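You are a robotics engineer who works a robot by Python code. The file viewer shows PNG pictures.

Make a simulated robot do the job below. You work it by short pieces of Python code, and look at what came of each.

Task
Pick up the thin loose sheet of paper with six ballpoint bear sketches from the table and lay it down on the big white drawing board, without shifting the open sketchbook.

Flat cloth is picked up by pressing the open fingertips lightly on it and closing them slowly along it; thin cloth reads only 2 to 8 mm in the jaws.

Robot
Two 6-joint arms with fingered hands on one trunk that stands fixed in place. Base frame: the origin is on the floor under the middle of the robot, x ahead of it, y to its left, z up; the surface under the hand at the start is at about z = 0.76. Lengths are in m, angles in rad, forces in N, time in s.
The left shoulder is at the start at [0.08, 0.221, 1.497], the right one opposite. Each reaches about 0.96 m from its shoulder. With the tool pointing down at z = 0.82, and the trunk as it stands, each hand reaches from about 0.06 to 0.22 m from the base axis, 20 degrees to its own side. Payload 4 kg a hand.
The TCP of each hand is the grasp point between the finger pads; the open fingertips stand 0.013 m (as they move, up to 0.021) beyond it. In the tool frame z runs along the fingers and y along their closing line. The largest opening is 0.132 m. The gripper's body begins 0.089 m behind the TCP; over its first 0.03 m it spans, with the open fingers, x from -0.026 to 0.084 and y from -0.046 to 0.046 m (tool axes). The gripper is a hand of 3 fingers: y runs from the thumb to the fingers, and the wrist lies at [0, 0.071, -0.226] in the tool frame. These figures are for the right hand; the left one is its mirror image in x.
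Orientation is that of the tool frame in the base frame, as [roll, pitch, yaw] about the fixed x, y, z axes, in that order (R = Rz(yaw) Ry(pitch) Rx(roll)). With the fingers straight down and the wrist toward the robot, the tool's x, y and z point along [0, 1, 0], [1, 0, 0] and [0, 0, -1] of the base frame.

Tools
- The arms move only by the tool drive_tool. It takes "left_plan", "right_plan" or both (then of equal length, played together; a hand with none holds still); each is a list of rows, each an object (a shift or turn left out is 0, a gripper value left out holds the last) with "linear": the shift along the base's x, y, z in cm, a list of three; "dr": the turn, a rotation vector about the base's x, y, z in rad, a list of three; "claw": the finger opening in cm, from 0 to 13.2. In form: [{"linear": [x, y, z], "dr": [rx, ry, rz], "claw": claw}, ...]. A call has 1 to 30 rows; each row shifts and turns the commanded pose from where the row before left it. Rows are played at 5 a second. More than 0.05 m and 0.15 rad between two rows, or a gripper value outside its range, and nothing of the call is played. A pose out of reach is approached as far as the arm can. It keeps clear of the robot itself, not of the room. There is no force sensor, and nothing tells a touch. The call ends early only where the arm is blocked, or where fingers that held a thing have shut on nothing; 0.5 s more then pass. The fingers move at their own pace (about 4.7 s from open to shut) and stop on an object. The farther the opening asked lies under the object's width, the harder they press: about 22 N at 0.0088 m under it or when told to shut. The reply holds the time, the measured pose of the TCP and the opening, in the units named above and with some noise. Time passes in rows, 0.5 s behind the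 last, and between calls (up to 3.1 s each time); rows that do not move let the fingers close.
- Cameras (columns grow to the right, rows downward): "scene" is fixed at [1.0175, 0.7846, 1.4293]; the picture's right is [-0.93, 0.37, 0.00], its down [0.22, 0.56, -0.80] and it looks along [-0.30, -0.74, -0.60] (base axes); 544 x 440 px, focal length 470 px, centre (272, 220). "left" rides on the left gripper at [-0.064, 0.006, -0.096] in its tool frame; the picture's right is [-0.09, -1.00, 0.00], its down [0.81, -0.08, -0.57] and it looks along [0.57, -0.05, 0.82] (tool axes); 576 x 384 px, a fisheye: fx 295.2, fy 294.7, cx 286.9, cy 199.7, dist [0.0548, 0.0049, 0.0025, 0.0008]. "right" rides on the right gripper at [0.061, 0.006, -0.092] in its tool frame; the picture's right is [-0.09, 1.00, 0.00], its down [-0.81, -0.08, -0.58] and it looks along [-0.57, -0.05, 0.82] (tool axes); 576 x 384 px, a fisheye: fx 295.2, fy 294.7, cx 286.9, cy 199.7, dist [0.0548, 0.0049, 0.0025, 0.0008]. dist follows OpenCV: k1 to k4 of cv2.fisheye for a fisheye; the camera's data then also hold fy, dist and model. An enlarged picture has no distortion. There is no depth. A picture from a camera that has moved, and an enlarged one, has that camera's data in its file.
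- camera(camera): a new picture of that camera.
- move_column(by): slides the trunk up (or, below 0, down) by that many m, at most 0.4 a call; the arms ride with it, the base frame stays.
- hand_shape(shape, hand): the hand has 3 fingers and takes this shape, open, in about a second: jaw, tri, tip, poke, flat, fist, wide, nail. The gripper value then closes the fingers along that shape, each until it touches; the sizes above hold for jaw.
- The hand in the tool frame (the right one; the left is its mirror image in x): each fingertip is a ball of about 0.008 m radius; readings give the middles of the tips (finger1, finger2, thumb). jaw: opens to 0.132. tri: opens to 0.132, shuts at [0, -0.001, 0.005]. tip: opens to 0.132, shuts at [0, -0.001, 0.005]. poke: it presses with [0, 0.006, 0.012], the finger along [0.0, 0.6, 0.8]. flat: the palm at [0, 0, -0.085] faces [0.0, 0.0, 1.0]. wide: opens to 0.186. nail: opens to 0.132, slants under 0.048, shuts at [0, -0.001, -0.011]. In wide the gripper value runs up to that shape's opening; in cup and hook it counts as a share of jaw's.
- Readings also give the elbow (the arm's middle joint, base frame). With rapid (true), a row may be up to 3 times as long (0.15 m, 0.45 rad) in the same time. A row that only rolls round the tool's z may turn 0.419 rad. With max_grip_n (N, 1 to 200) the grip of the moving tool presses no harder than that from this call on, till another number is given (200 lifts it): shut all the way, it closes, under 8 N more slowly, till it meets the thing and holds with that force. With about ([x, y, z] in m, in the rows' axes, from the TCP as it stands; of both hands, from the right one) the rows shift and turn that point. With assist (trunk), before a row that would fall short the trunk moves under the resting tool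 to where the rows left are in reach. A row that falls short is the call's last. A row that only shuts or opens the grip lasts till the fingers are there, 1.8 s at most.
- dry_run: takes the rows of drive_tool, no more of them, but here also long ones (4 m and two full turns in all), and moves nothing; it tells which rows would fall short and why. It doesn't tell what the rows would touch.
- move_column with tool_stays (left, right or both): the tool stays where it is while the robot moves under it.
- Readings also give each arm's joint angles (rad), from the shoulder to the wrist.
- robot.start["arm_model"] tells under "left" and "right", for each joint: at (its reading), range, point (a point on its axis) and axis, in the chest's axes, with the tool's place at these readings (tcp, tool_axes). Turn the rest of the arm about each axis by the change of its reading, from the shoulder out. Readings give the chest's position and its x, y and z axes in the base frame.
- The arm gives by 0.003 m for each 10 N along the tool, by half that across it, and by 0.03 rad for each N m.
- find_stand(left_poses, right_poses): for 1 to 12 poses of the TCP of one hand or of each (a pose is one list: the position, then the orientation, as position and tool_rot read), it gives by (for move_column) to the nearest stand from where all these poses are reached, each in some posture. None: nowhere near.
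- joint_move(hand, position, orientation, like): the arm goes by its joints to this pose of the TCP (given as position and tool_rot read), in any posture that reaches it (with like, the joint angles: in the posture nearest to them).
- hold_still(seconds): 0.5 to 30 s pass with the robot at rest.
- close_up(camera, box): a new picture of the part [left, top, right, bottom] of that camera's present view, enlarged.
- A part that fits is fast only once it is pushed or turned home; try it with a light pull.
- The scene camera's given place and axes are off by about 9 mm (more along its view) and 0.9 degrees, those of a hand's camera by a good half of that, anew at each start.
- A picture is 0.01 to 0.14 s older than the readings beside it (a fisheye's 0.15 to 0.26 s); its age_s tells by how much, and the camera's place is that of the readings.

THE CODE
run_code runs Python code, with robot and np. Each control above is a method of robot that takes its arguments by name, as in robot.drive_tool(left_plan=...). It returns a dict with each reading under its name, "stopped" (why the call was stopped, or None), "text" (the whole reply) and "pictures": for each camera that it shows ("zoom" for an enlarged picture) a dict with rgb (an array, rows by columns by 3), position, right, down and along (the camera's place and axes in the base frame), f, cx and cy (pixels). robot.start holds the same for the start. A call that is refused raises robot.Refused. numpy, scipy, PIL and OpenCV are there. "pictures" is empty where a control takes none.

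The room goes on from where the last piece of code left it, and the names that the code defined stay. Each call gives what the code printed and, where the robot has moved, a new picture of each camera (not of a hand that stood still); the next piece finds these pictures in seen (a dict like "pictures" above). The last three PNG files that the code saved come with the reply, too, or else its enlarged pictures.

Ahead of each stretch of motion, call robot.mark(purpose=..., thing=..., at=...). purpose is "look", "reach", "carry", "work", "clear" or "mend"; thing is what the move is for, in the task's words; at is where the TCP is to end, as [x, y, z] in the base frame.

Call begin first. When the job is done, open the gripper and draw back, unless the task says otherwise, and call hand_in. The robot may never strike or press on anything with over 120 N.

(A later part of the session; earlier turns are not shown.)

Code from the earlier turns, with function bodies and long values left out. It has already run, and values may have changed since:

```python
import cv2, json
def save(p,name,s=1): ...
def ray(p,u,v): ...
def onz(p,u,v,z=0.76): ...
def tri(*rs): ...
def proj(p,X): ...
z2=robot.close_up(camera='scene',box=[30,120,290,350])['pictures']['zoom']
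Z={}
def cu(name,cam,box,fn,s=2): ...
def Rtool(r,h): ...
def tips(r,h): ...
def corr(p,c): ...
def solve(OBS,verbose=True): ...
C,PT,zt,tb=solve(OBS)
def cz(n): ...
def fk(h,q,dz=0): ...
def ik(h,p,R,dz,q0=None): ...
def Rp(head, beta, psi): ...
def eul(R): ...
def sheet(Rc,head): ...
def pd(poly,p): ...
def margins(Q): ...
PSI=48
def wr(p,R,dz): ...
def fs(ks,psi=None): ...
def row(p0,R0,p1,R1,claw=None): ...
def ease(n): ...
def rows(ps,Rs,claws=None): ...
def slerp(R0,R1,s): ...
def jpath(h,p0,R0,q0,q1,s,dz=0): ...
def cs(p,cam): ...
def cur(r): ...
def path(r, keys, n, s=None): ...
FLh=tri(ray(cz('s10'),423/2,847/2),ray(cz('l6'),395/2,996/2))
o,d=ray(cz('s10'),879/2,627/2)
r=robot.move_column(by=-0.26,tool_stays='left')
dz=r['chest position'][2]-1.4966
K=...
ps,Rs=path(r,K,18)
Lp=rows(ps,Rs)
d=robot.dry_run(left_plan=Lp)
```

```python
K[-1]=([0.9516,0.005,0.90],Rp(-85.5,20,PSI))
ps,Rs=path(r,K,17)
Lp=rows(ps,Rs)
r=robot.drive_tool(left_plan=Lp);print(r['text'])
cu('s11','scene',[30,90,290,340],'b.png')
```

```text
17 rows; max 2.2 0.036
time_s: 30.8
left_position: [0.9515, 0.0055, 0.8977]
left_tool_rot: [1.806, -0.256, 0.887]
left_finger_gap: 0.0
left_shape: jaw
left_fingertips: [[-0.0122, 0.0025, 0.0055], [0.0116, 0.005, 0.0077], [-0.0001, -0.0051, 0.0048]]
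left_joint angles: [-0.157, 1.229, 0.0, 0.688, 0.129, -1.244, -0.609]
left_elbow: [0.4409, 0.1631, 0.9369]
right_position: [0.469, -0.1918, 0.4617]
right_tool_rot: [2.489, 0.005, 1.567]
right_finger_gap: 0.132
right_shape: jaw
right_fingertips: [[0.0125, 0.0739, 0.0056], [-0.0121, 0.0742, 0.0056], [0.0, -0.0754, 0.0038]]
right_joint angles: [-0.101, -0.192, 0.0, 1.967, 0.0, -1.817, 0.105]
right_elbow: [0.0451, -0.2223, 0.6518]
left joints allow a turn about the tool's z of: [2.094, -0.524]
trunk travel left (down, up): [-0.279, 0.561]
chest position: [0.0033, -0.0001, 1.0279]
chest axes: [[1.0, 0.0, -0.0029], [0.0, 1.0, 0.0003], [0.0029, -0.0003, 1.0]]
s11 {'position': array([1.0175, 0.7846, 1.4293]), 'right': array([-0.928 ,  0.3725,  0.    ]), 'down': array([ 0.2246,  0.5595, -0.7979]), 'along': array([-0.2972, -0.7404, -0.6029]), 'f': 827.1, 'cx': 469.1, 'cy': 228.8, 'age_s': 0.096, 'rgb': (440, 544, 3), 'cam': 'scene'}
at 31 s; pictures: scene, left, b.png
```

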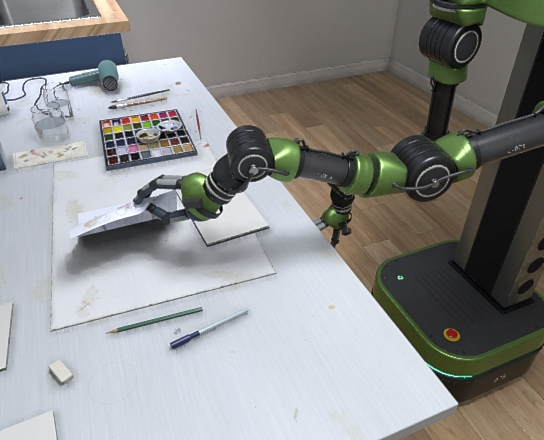

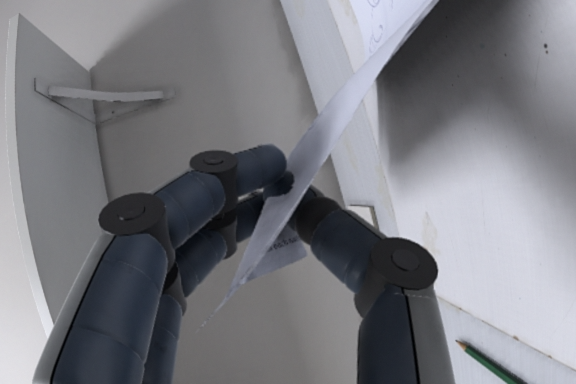

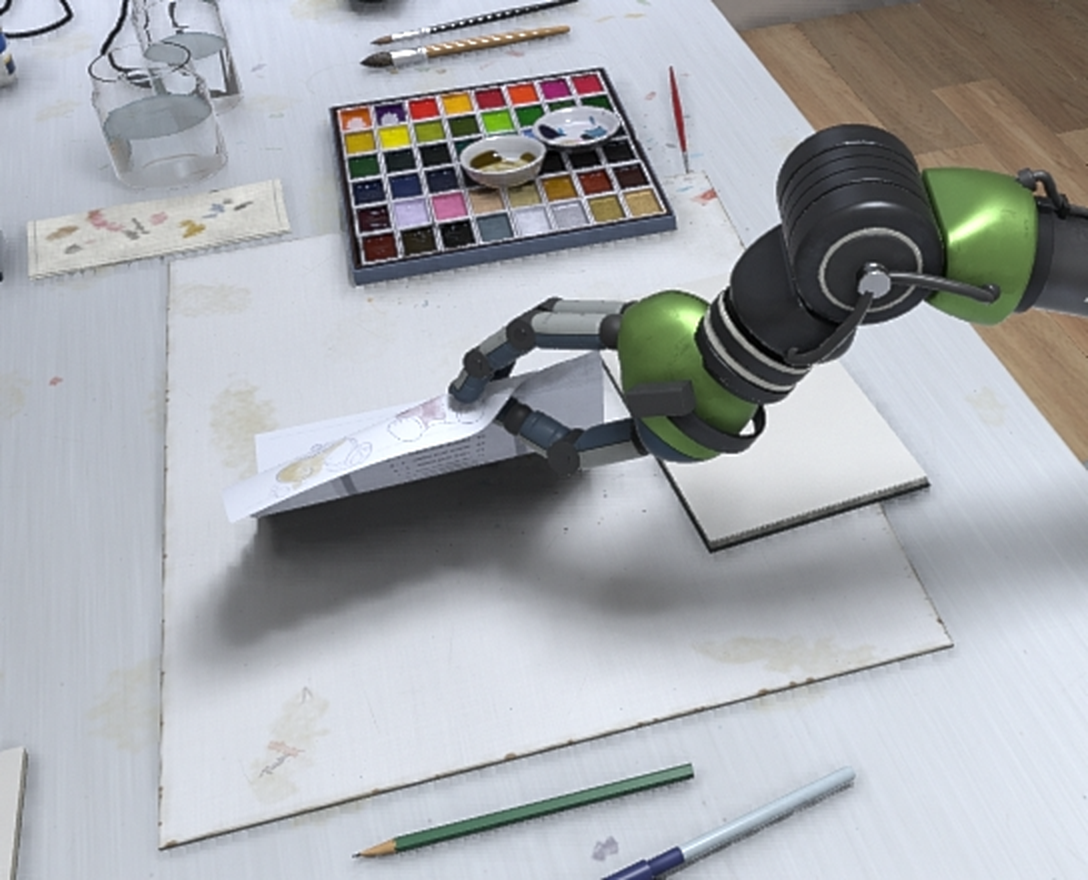

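```python
pl=cs(seen['left'],'left');p,R=cur(r)
print('FL',onz(cz('s11'),255/2,434/2,zt+tb))
print('L',tri(ray(cz('s11'),231/2,521/2),ray(pl,306,256)),'R',tri(ray(cz('s11'),597/2,351/2),ray(pl,192,334)))
kn=tri(ray(cz('s11'),565/2,455/2),ray(pl,400,264));print('knuckle',kn,(kn[0]-p)@R)
pts={'knuckle':[0,-.036,-.05],'palm+':[.028,-.046,-.11],'palm-':[-.028,-.046,-.09],'cam':[-.084,-.012,-.09]}
for b in (22,28,32):
    Rf=Rp(-87,b,PSI);print(b,{k:(np.array([0.952,0.068,0.81])+Rf@v).round(3) for k,v in pts.items()},wr([0.952,0.068,0.81],Rf,dz))
```

```text
FL [ 1.0889 -0.2054  0.7637]
L (array([1.0903, 0.0536, 0.8833]), [0.0046, 0.0046]) R (array([0.896 , 0.0319, 0.9257]), [0.0002, 0.0002])
knuckle (array([0.9224, 0.0381, 0.8685]), [0.0003, 0.0003]) [-0.0007 -0.0392 -0.035 ]
22 {'knuckle': array([0.913, 0.111, 0.789]), 'palm+': array([0.884, 0.169, 0.803]), 'palm-': array([0.864, 0.117, 0.782]), 'cam': array([0.829, 0.064, 0.798])} 0.7064975228324744
28 {'knuckle': array([0.912, 0.112, 0.794]), 'palm+': array([0.884, 0.17 , 0.814]), 'palm-': array([0.864, 0.12 , 0.788]), 'cam': array([0.829, 0.065, 0.798])} 0.7067962829217007
32 {'knuckle': array([0.912, 0.113, 0.797]), 'palm+': array([0.884, 0.169, 0.821]), 'palm-': array([0.863, 0.121, 0.792]), 'cam': array([0.829, 0.066, 0.799])} 0.707417782390089
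at 31 s; pictures: none, as the robot has not moved
```

```python
ps,Rs=path(r,[([0.956,0.034,0.858],Rp(-85,27,PSI)),([0.959,0.053,0.816],Rp(-85,34,PSI))],8)
Lp=rows(ps,Rs);d=robot.dry_run(left_plan=Lp);print(d['text'],wr(ps[-1],Rs[-1],dz))
if 'every row' in d['text']:
    robot.mark(purpose='carry',thing='sheet of paper with six bear sketches',at=ps[-1].tolist())
    r=robot.drive_tool(left_plan=Lp);print(r['text'])
    cu('s12','scene',[30,120,290,350],'b.png')
```

```text
8 rows; max 1.55 0.041
every row is in reach
left fingertips at the last pose, as now bent (base frame): [[0.955, 0.042, 0.813], [0.972, 0.056, 0.824], [0.961, 0.055, 0.812]] 0.7141722243617453
time_s: 33.2
left_position: [0.9592, 0.0537, 0.8169]
left_tool_rot: [2.0, -0.431, 0.825]
left_finger_gap: 0.0
left_shape: jaw
left_fingertips: [[-0.0122, 0.0025, 0.0055], [0.0116, 0.005, 0.0077], [-0.0001, -0.0051, 0.0048]]
left_joint angles: [-0.136, 1.23, 0.0, 0.525, -0.07, -1.148, -0.698]
left_elbow: [0.4461, 0.1726, 0.9377]
right_position: [0.469, -0.1918, 0.4617]
right_tool_rot: [2.489, 0.005, 1.567]
right_finger_gap: 0.132
right_shape: jaw
right_fingertips: [[0.0125, 0.0739, 0.0056], [-0.0121, 0.0742, 0.0056], [0.0, -0.0754, 0.0038]]
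right_joint angles: [-0.101, -0.192, 0.0, 1.967, 0.0, -1.817, 0.105]
right_elbow: [0.0451, -0.2223, 0.6518]
left joints allow a turn about the tool's z of: [3.142, -0.175]
trunk travel left (down, up): [-0.279, 0.561]
chest position: [0.0033, 0.0, 1.0279]
chest axes: [[1.0, 0.0, -0.0029], [0.0, 1.0, 0.0002], [0.0029, -0.0002, 1.0]]
s12 {'position': array([1.0175, 0.7846, 1.4293]), 'right': array([-0.928 ,  0.3725,  0.    ]), 'down': array([ 0.2246,  0.5595, -0.7979]), 'along': array([-0.2972, -0.7404, -0.6029]), 'f': 899.0, 'cx': 486.3, 'cy': 191.3, 'age_s': 0.092, 'rgb': (440, 544, 3), 'cam': 'scene'}
at 33 s; pictures: scene, left, b.png
```

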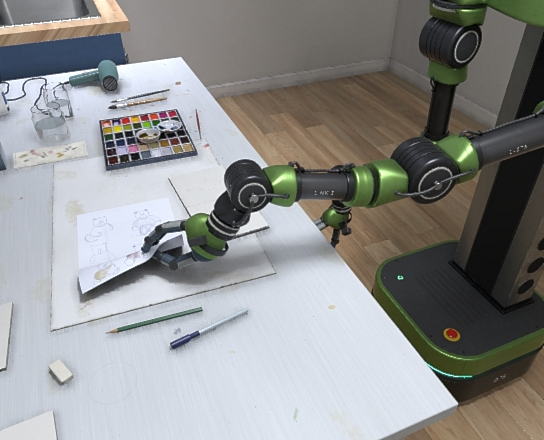

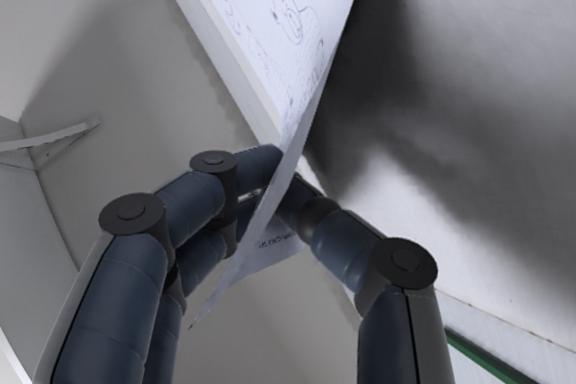

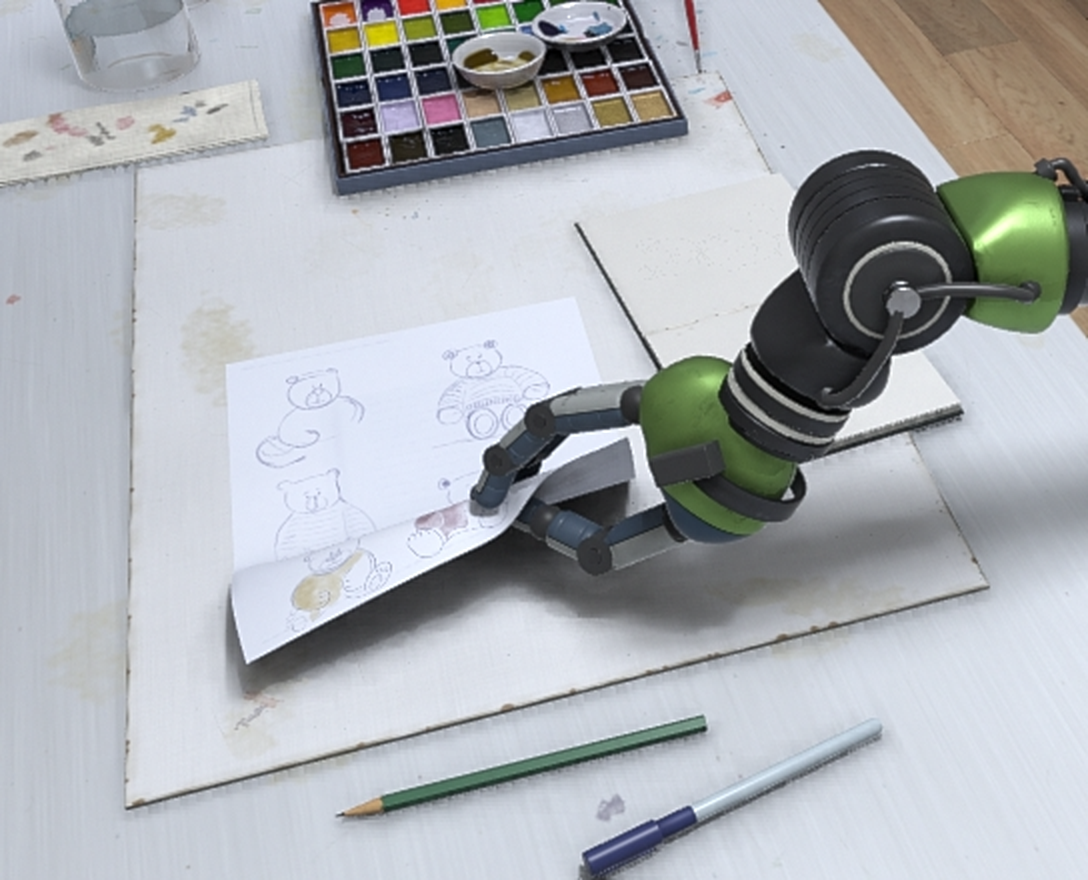

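```python
print('FR',onz(cz('s12'),574/2,297/2,zt+tb),'FL',onz(cz('s12'),226/2,364/2,zt+tb))
p,R=cur(r)
ps,Rs=path(r,[(p+[-.008,.035,.002],R),(p+[-.024,.072,.014],R),([0.885,0.17,0.89],Rp(-78,33,PSI)),([0.82,0.20,0.95],Rp(-65,28,PSI))],18,s=np.interp(np.arange(19),[0,2,7,11,15,18],[0,.04,.26,.56,.89,1]))
cl=np.interp(np.arange(19),[0,7,18],[2.6,2.6,9.0])
Lp=[{'claw':2.6}]+rows(ps,Rs,cl);d=robot.dry_run(left_plan=Lp);print(d['text'],ps[:,2].min())
if 'every row' in d['text']:
    robot.mark(purpose='clear',thing='sheet of paper with six bear sketches',at=ps[-1].tolist())
    r=robot.drive_tool(left_plan=Lp);print(r['text'])
    cu('s13','scene',[30,120,290,350],'b.png')
```

```text
FR [ 0.8826 -0.1868  0.7637] FL [ 1.0917 -0.1989  0.7637]
18 rows; max 2.22 0.056
every row is in reach
left fingertips at the last pose, as now bent (base frame): [[0.821, 0.187, 0.947], [0.831, 0.207, 0.957], [0.822, 0.201, 0.945]] 0.8169
time_s: 39.0
left_position: [0.8188, 0.2007, 0.9492]
left_tool_rot: [1.912, -0.355, 1.216]
left_finger_gap: 0.0922
left_shape: jaw
left_fingertips: [[-0.0122, 0.0528, 0.0063], [0.0115, 0.053, 0.0058], [0.0001, -0.0542, 0.0047]]
left_joint angles: [-0.002, 0.901, 0.0, 1.639, -0.113, -1.911, -0.522]
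left_elbow: [0.3969, 0.2212, 0.8249]
right_position: [0.469, -0.1917, 0.4618]
right_tool_rot: [2.489, 0.005, 1.567]
right_finger_gap: 0.132
right_shape: jaw
right_fingertips: [[0.0125, 0.0739, 0.0056], [-0.0121, 0.0742, 0.0056], [0.0, -0.0754, 0.0038]]
right_joint angles: [-0.101, -0.192, 0.0, 1.965, 0.0, -1.817, 0.105]
right_elbow: [0.0451, -0.2223, 0.6518]
left joints allow a turn about the tool's z of: [2.443, -3.665]
trunk travel left (down, up): [-0.279, 0.561]
chest position: [0.0024, -0.0003, 1.0279]
chest axes: [[1.0, 0.0, -0.0026], [0.0, 1.0, -0.0001], [0.0026, 0.0001, 1.0]]
s13 {'position': array([1.0175, 0.7846, 1.4293]), 'right': array([-0.928 ,  0.3725,  0.    ]), 'down': array([ 0.2246,  0.5595, -0.7979]), 'along': array([-0.2972, -0.7404, -0.6029]), 'f': 899.0, 'cx': 486.3, 'cy': 191.3, 'age_s': 0.101, 'rgb': (440, 544, 3), 'cam': 'scene'}
at 39 s; pictures: scene, left, b.png
```

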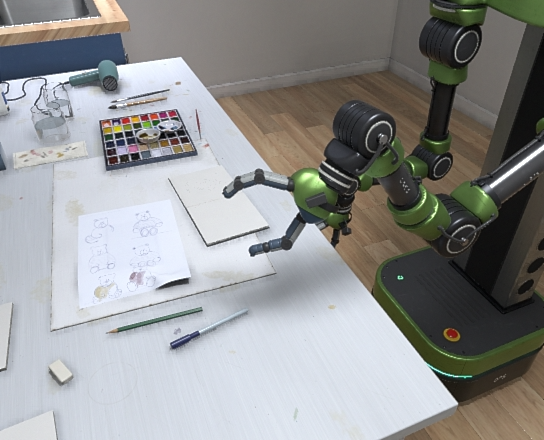

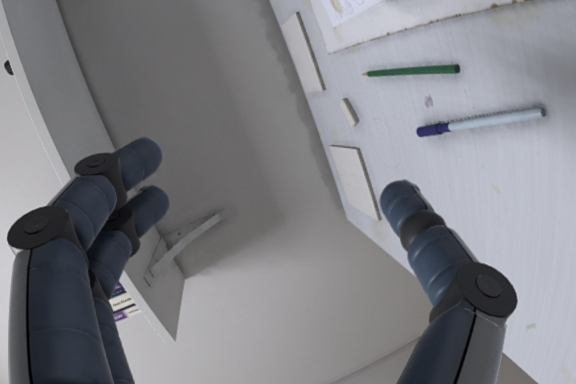

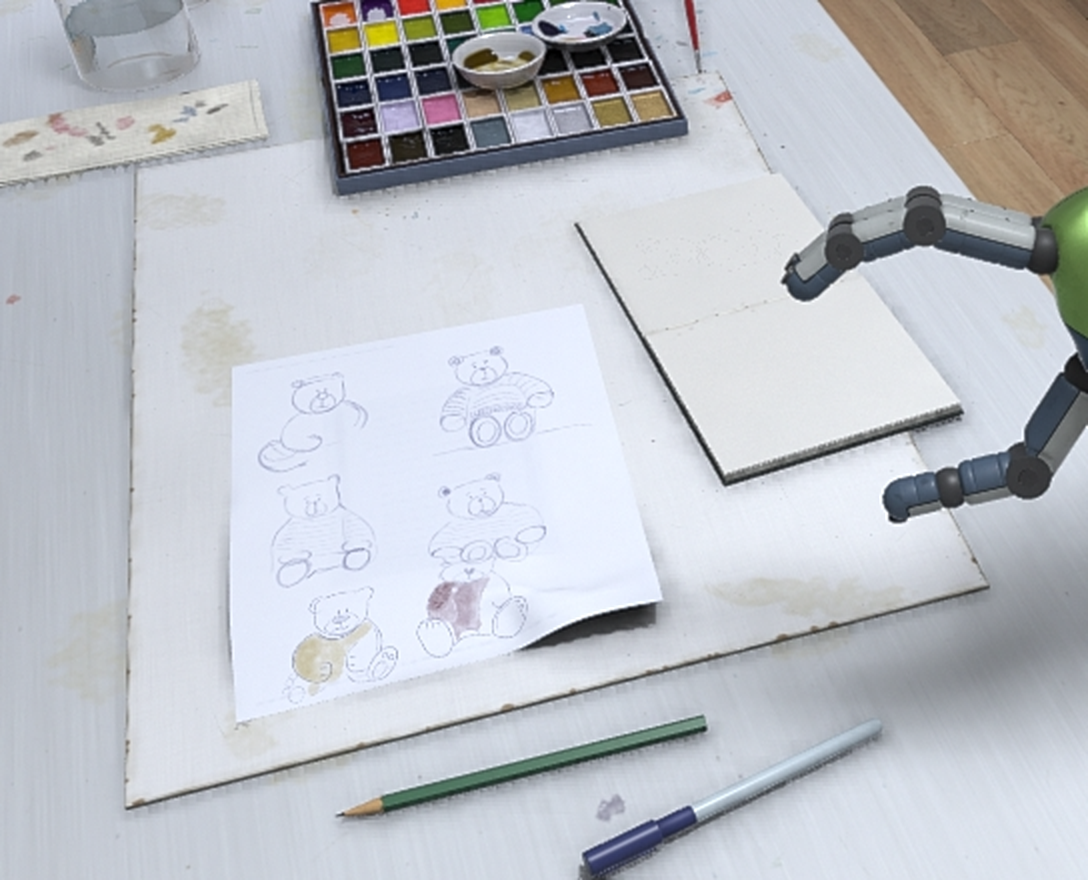

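```python
cu('s14','scene',[65,235,205,325],'a.png')
cu('l7','left',[310,0,560,70],'b.png')
FR=onz(cz('s13'),582/2,304/2,zt+tb);FL=onz(cz('s13'),232/2,367/2,zt+tb)
e=(FL-FR)/np.linalg.norm(FL-FR);tt=np.array([-e[1],e[0],0]);print(FR,FL,np.linalg.norm(FL-FR),'flat R,L',FR+.297*tt,FL+.297*tt)
for nm,(u,v) in {'R':(662,601),'L':(236,721)}.items():
    print(nm,[onz(cz('s13'),u/2,v/2,zt+tb+h) for h in (0,.01,.02,.03)])
print(margins(np.array([FR,FL,FL+.297*tt,FR+.297*tt])[:,:2]))
```

```text
s14 {'position': array([1.0175, 0.7846, 1.4293]), 'right': array([-0.928 ,  0.3725,  0.    ]), 'down': array([ 0.2246,  0.5595, -0.7979]), 'along': array([-0.2972, -0.7404, -0.6029]), 'f': 1826.0, 'cx': 804.3, 'cy': -13.1, 'age_s': 0.101, 'rgb': (440, 544, 3), 'cam': 'scene'}
l7 {'position': array([0.7113, 0.1628, 0.9614]), 'right': array([-0.2302,  0.341 , -0.9114]), 'down': array([-0.2794,  0.8741,  0.3975]), 'along': array([ 0.9322,  0.3461, -0.1059]), 'f': 416.3, 'cx': -34.6, 'cy': 608.3, 'age_s': 0.245, 'rgb': (576, 576, 3), 'cam': 'left'}
[ 0.8797 -0.1772  0.7637] [ 1.0886 -0.1944  0.7637] 0.20968896744080334 flat R,L [0.9039 0.1188 0.7637] [1.1129 0.1017 0.7637]
R [array([0.9022, 0.1004, 0.7637]), array([0.9038, 0.1107, 0.7737]), array([0.9055, 0.121 , 0.7837]), array([0.9071, 0.1313, 0.7937])]
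L [array([1.1109, 0.1003, 0.7637]), array([1.1094, 0.1106, 0.7737]), array([1.1078, 0.1209, 0.7837]), array([1.1063, 0.1312, 0.7937])]
(0.028, 0.021)
at 39 s; pictures: a.png, b.png
```

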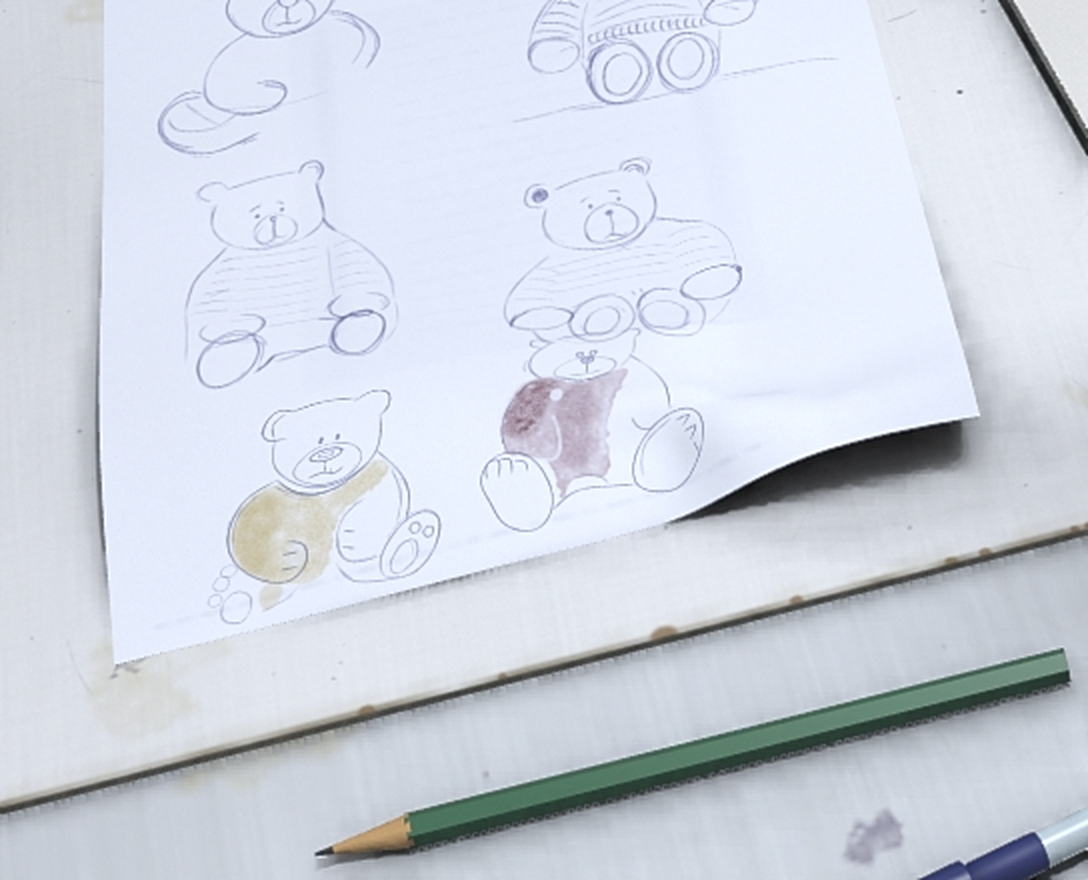

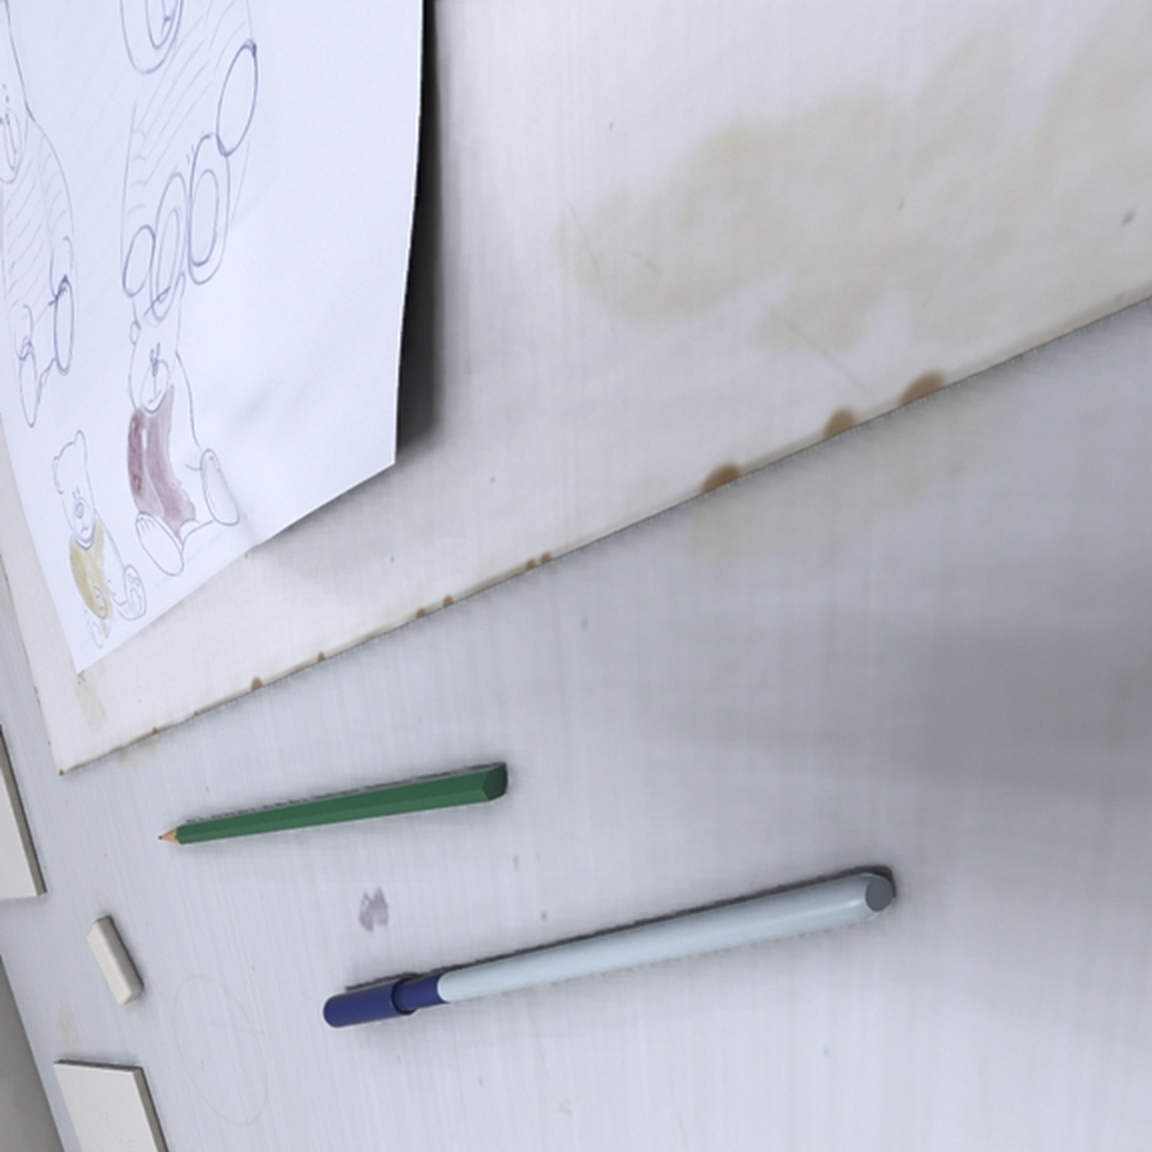

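```python
print('corner',tri(ray(cz('s14'),980/2,416/2),ray(cz('l7'),395/2,463/2)))
now=robot.close_up(camera='scene',box=[30,120,290,350])['pictures']['zoom']
def shift(a,b,u,v,w=12):
    A=cv2.cvtColor(a['rgb'],cv2.COLOR_RGB2GRAY);B=cv2.cvtColor(b['rgb'],cv2.COLOR_RGB2GRAY)
    m=cv2.matchTemplate(B[v-w-6:v+w+6,u-w-6:u+w+6],A[v-w:v+w,u-w:u+w],cv2.TM_CCOEFF_NORMED);_,c,_,l=cv2.minMaxLoc(m);return l[0]-6,l[1]-6,round(c,2)
for k,(u,v) in {'book1':(289,112),'book2':(363,240),'book3':(478,205),'palette':(170,92),'board':(65,400),'pencil':(350,362),'pen':(345,410)}.items(): print(k,shift(z2,now,u,v))
print('sheet at rest',shift(Z['s13'],now,228,305),shift(Z['s13'],now,328,302))
```

```text
corner (array([0.9039, 0.1159, 0.7787]), [0.0003, 0.0003])
book1 (0, 0, 0.98)
book2 (0, 0, 1.0)
book3 (0, 0, 1.0)
palette (0, 0, 1.0)
board (0, 0, 1.0)
pencil (0, 0, 1.0)
pen (0, 0, 1.0)
sheet at rest (0, 0, 1.0) (0, 0, 1.0)
at 39 s; pictures: 077_zoom.png
```

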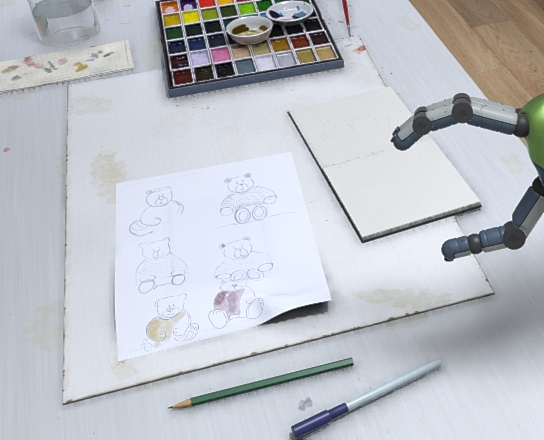

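Request:
hand_in()

```text
Handed in.
```

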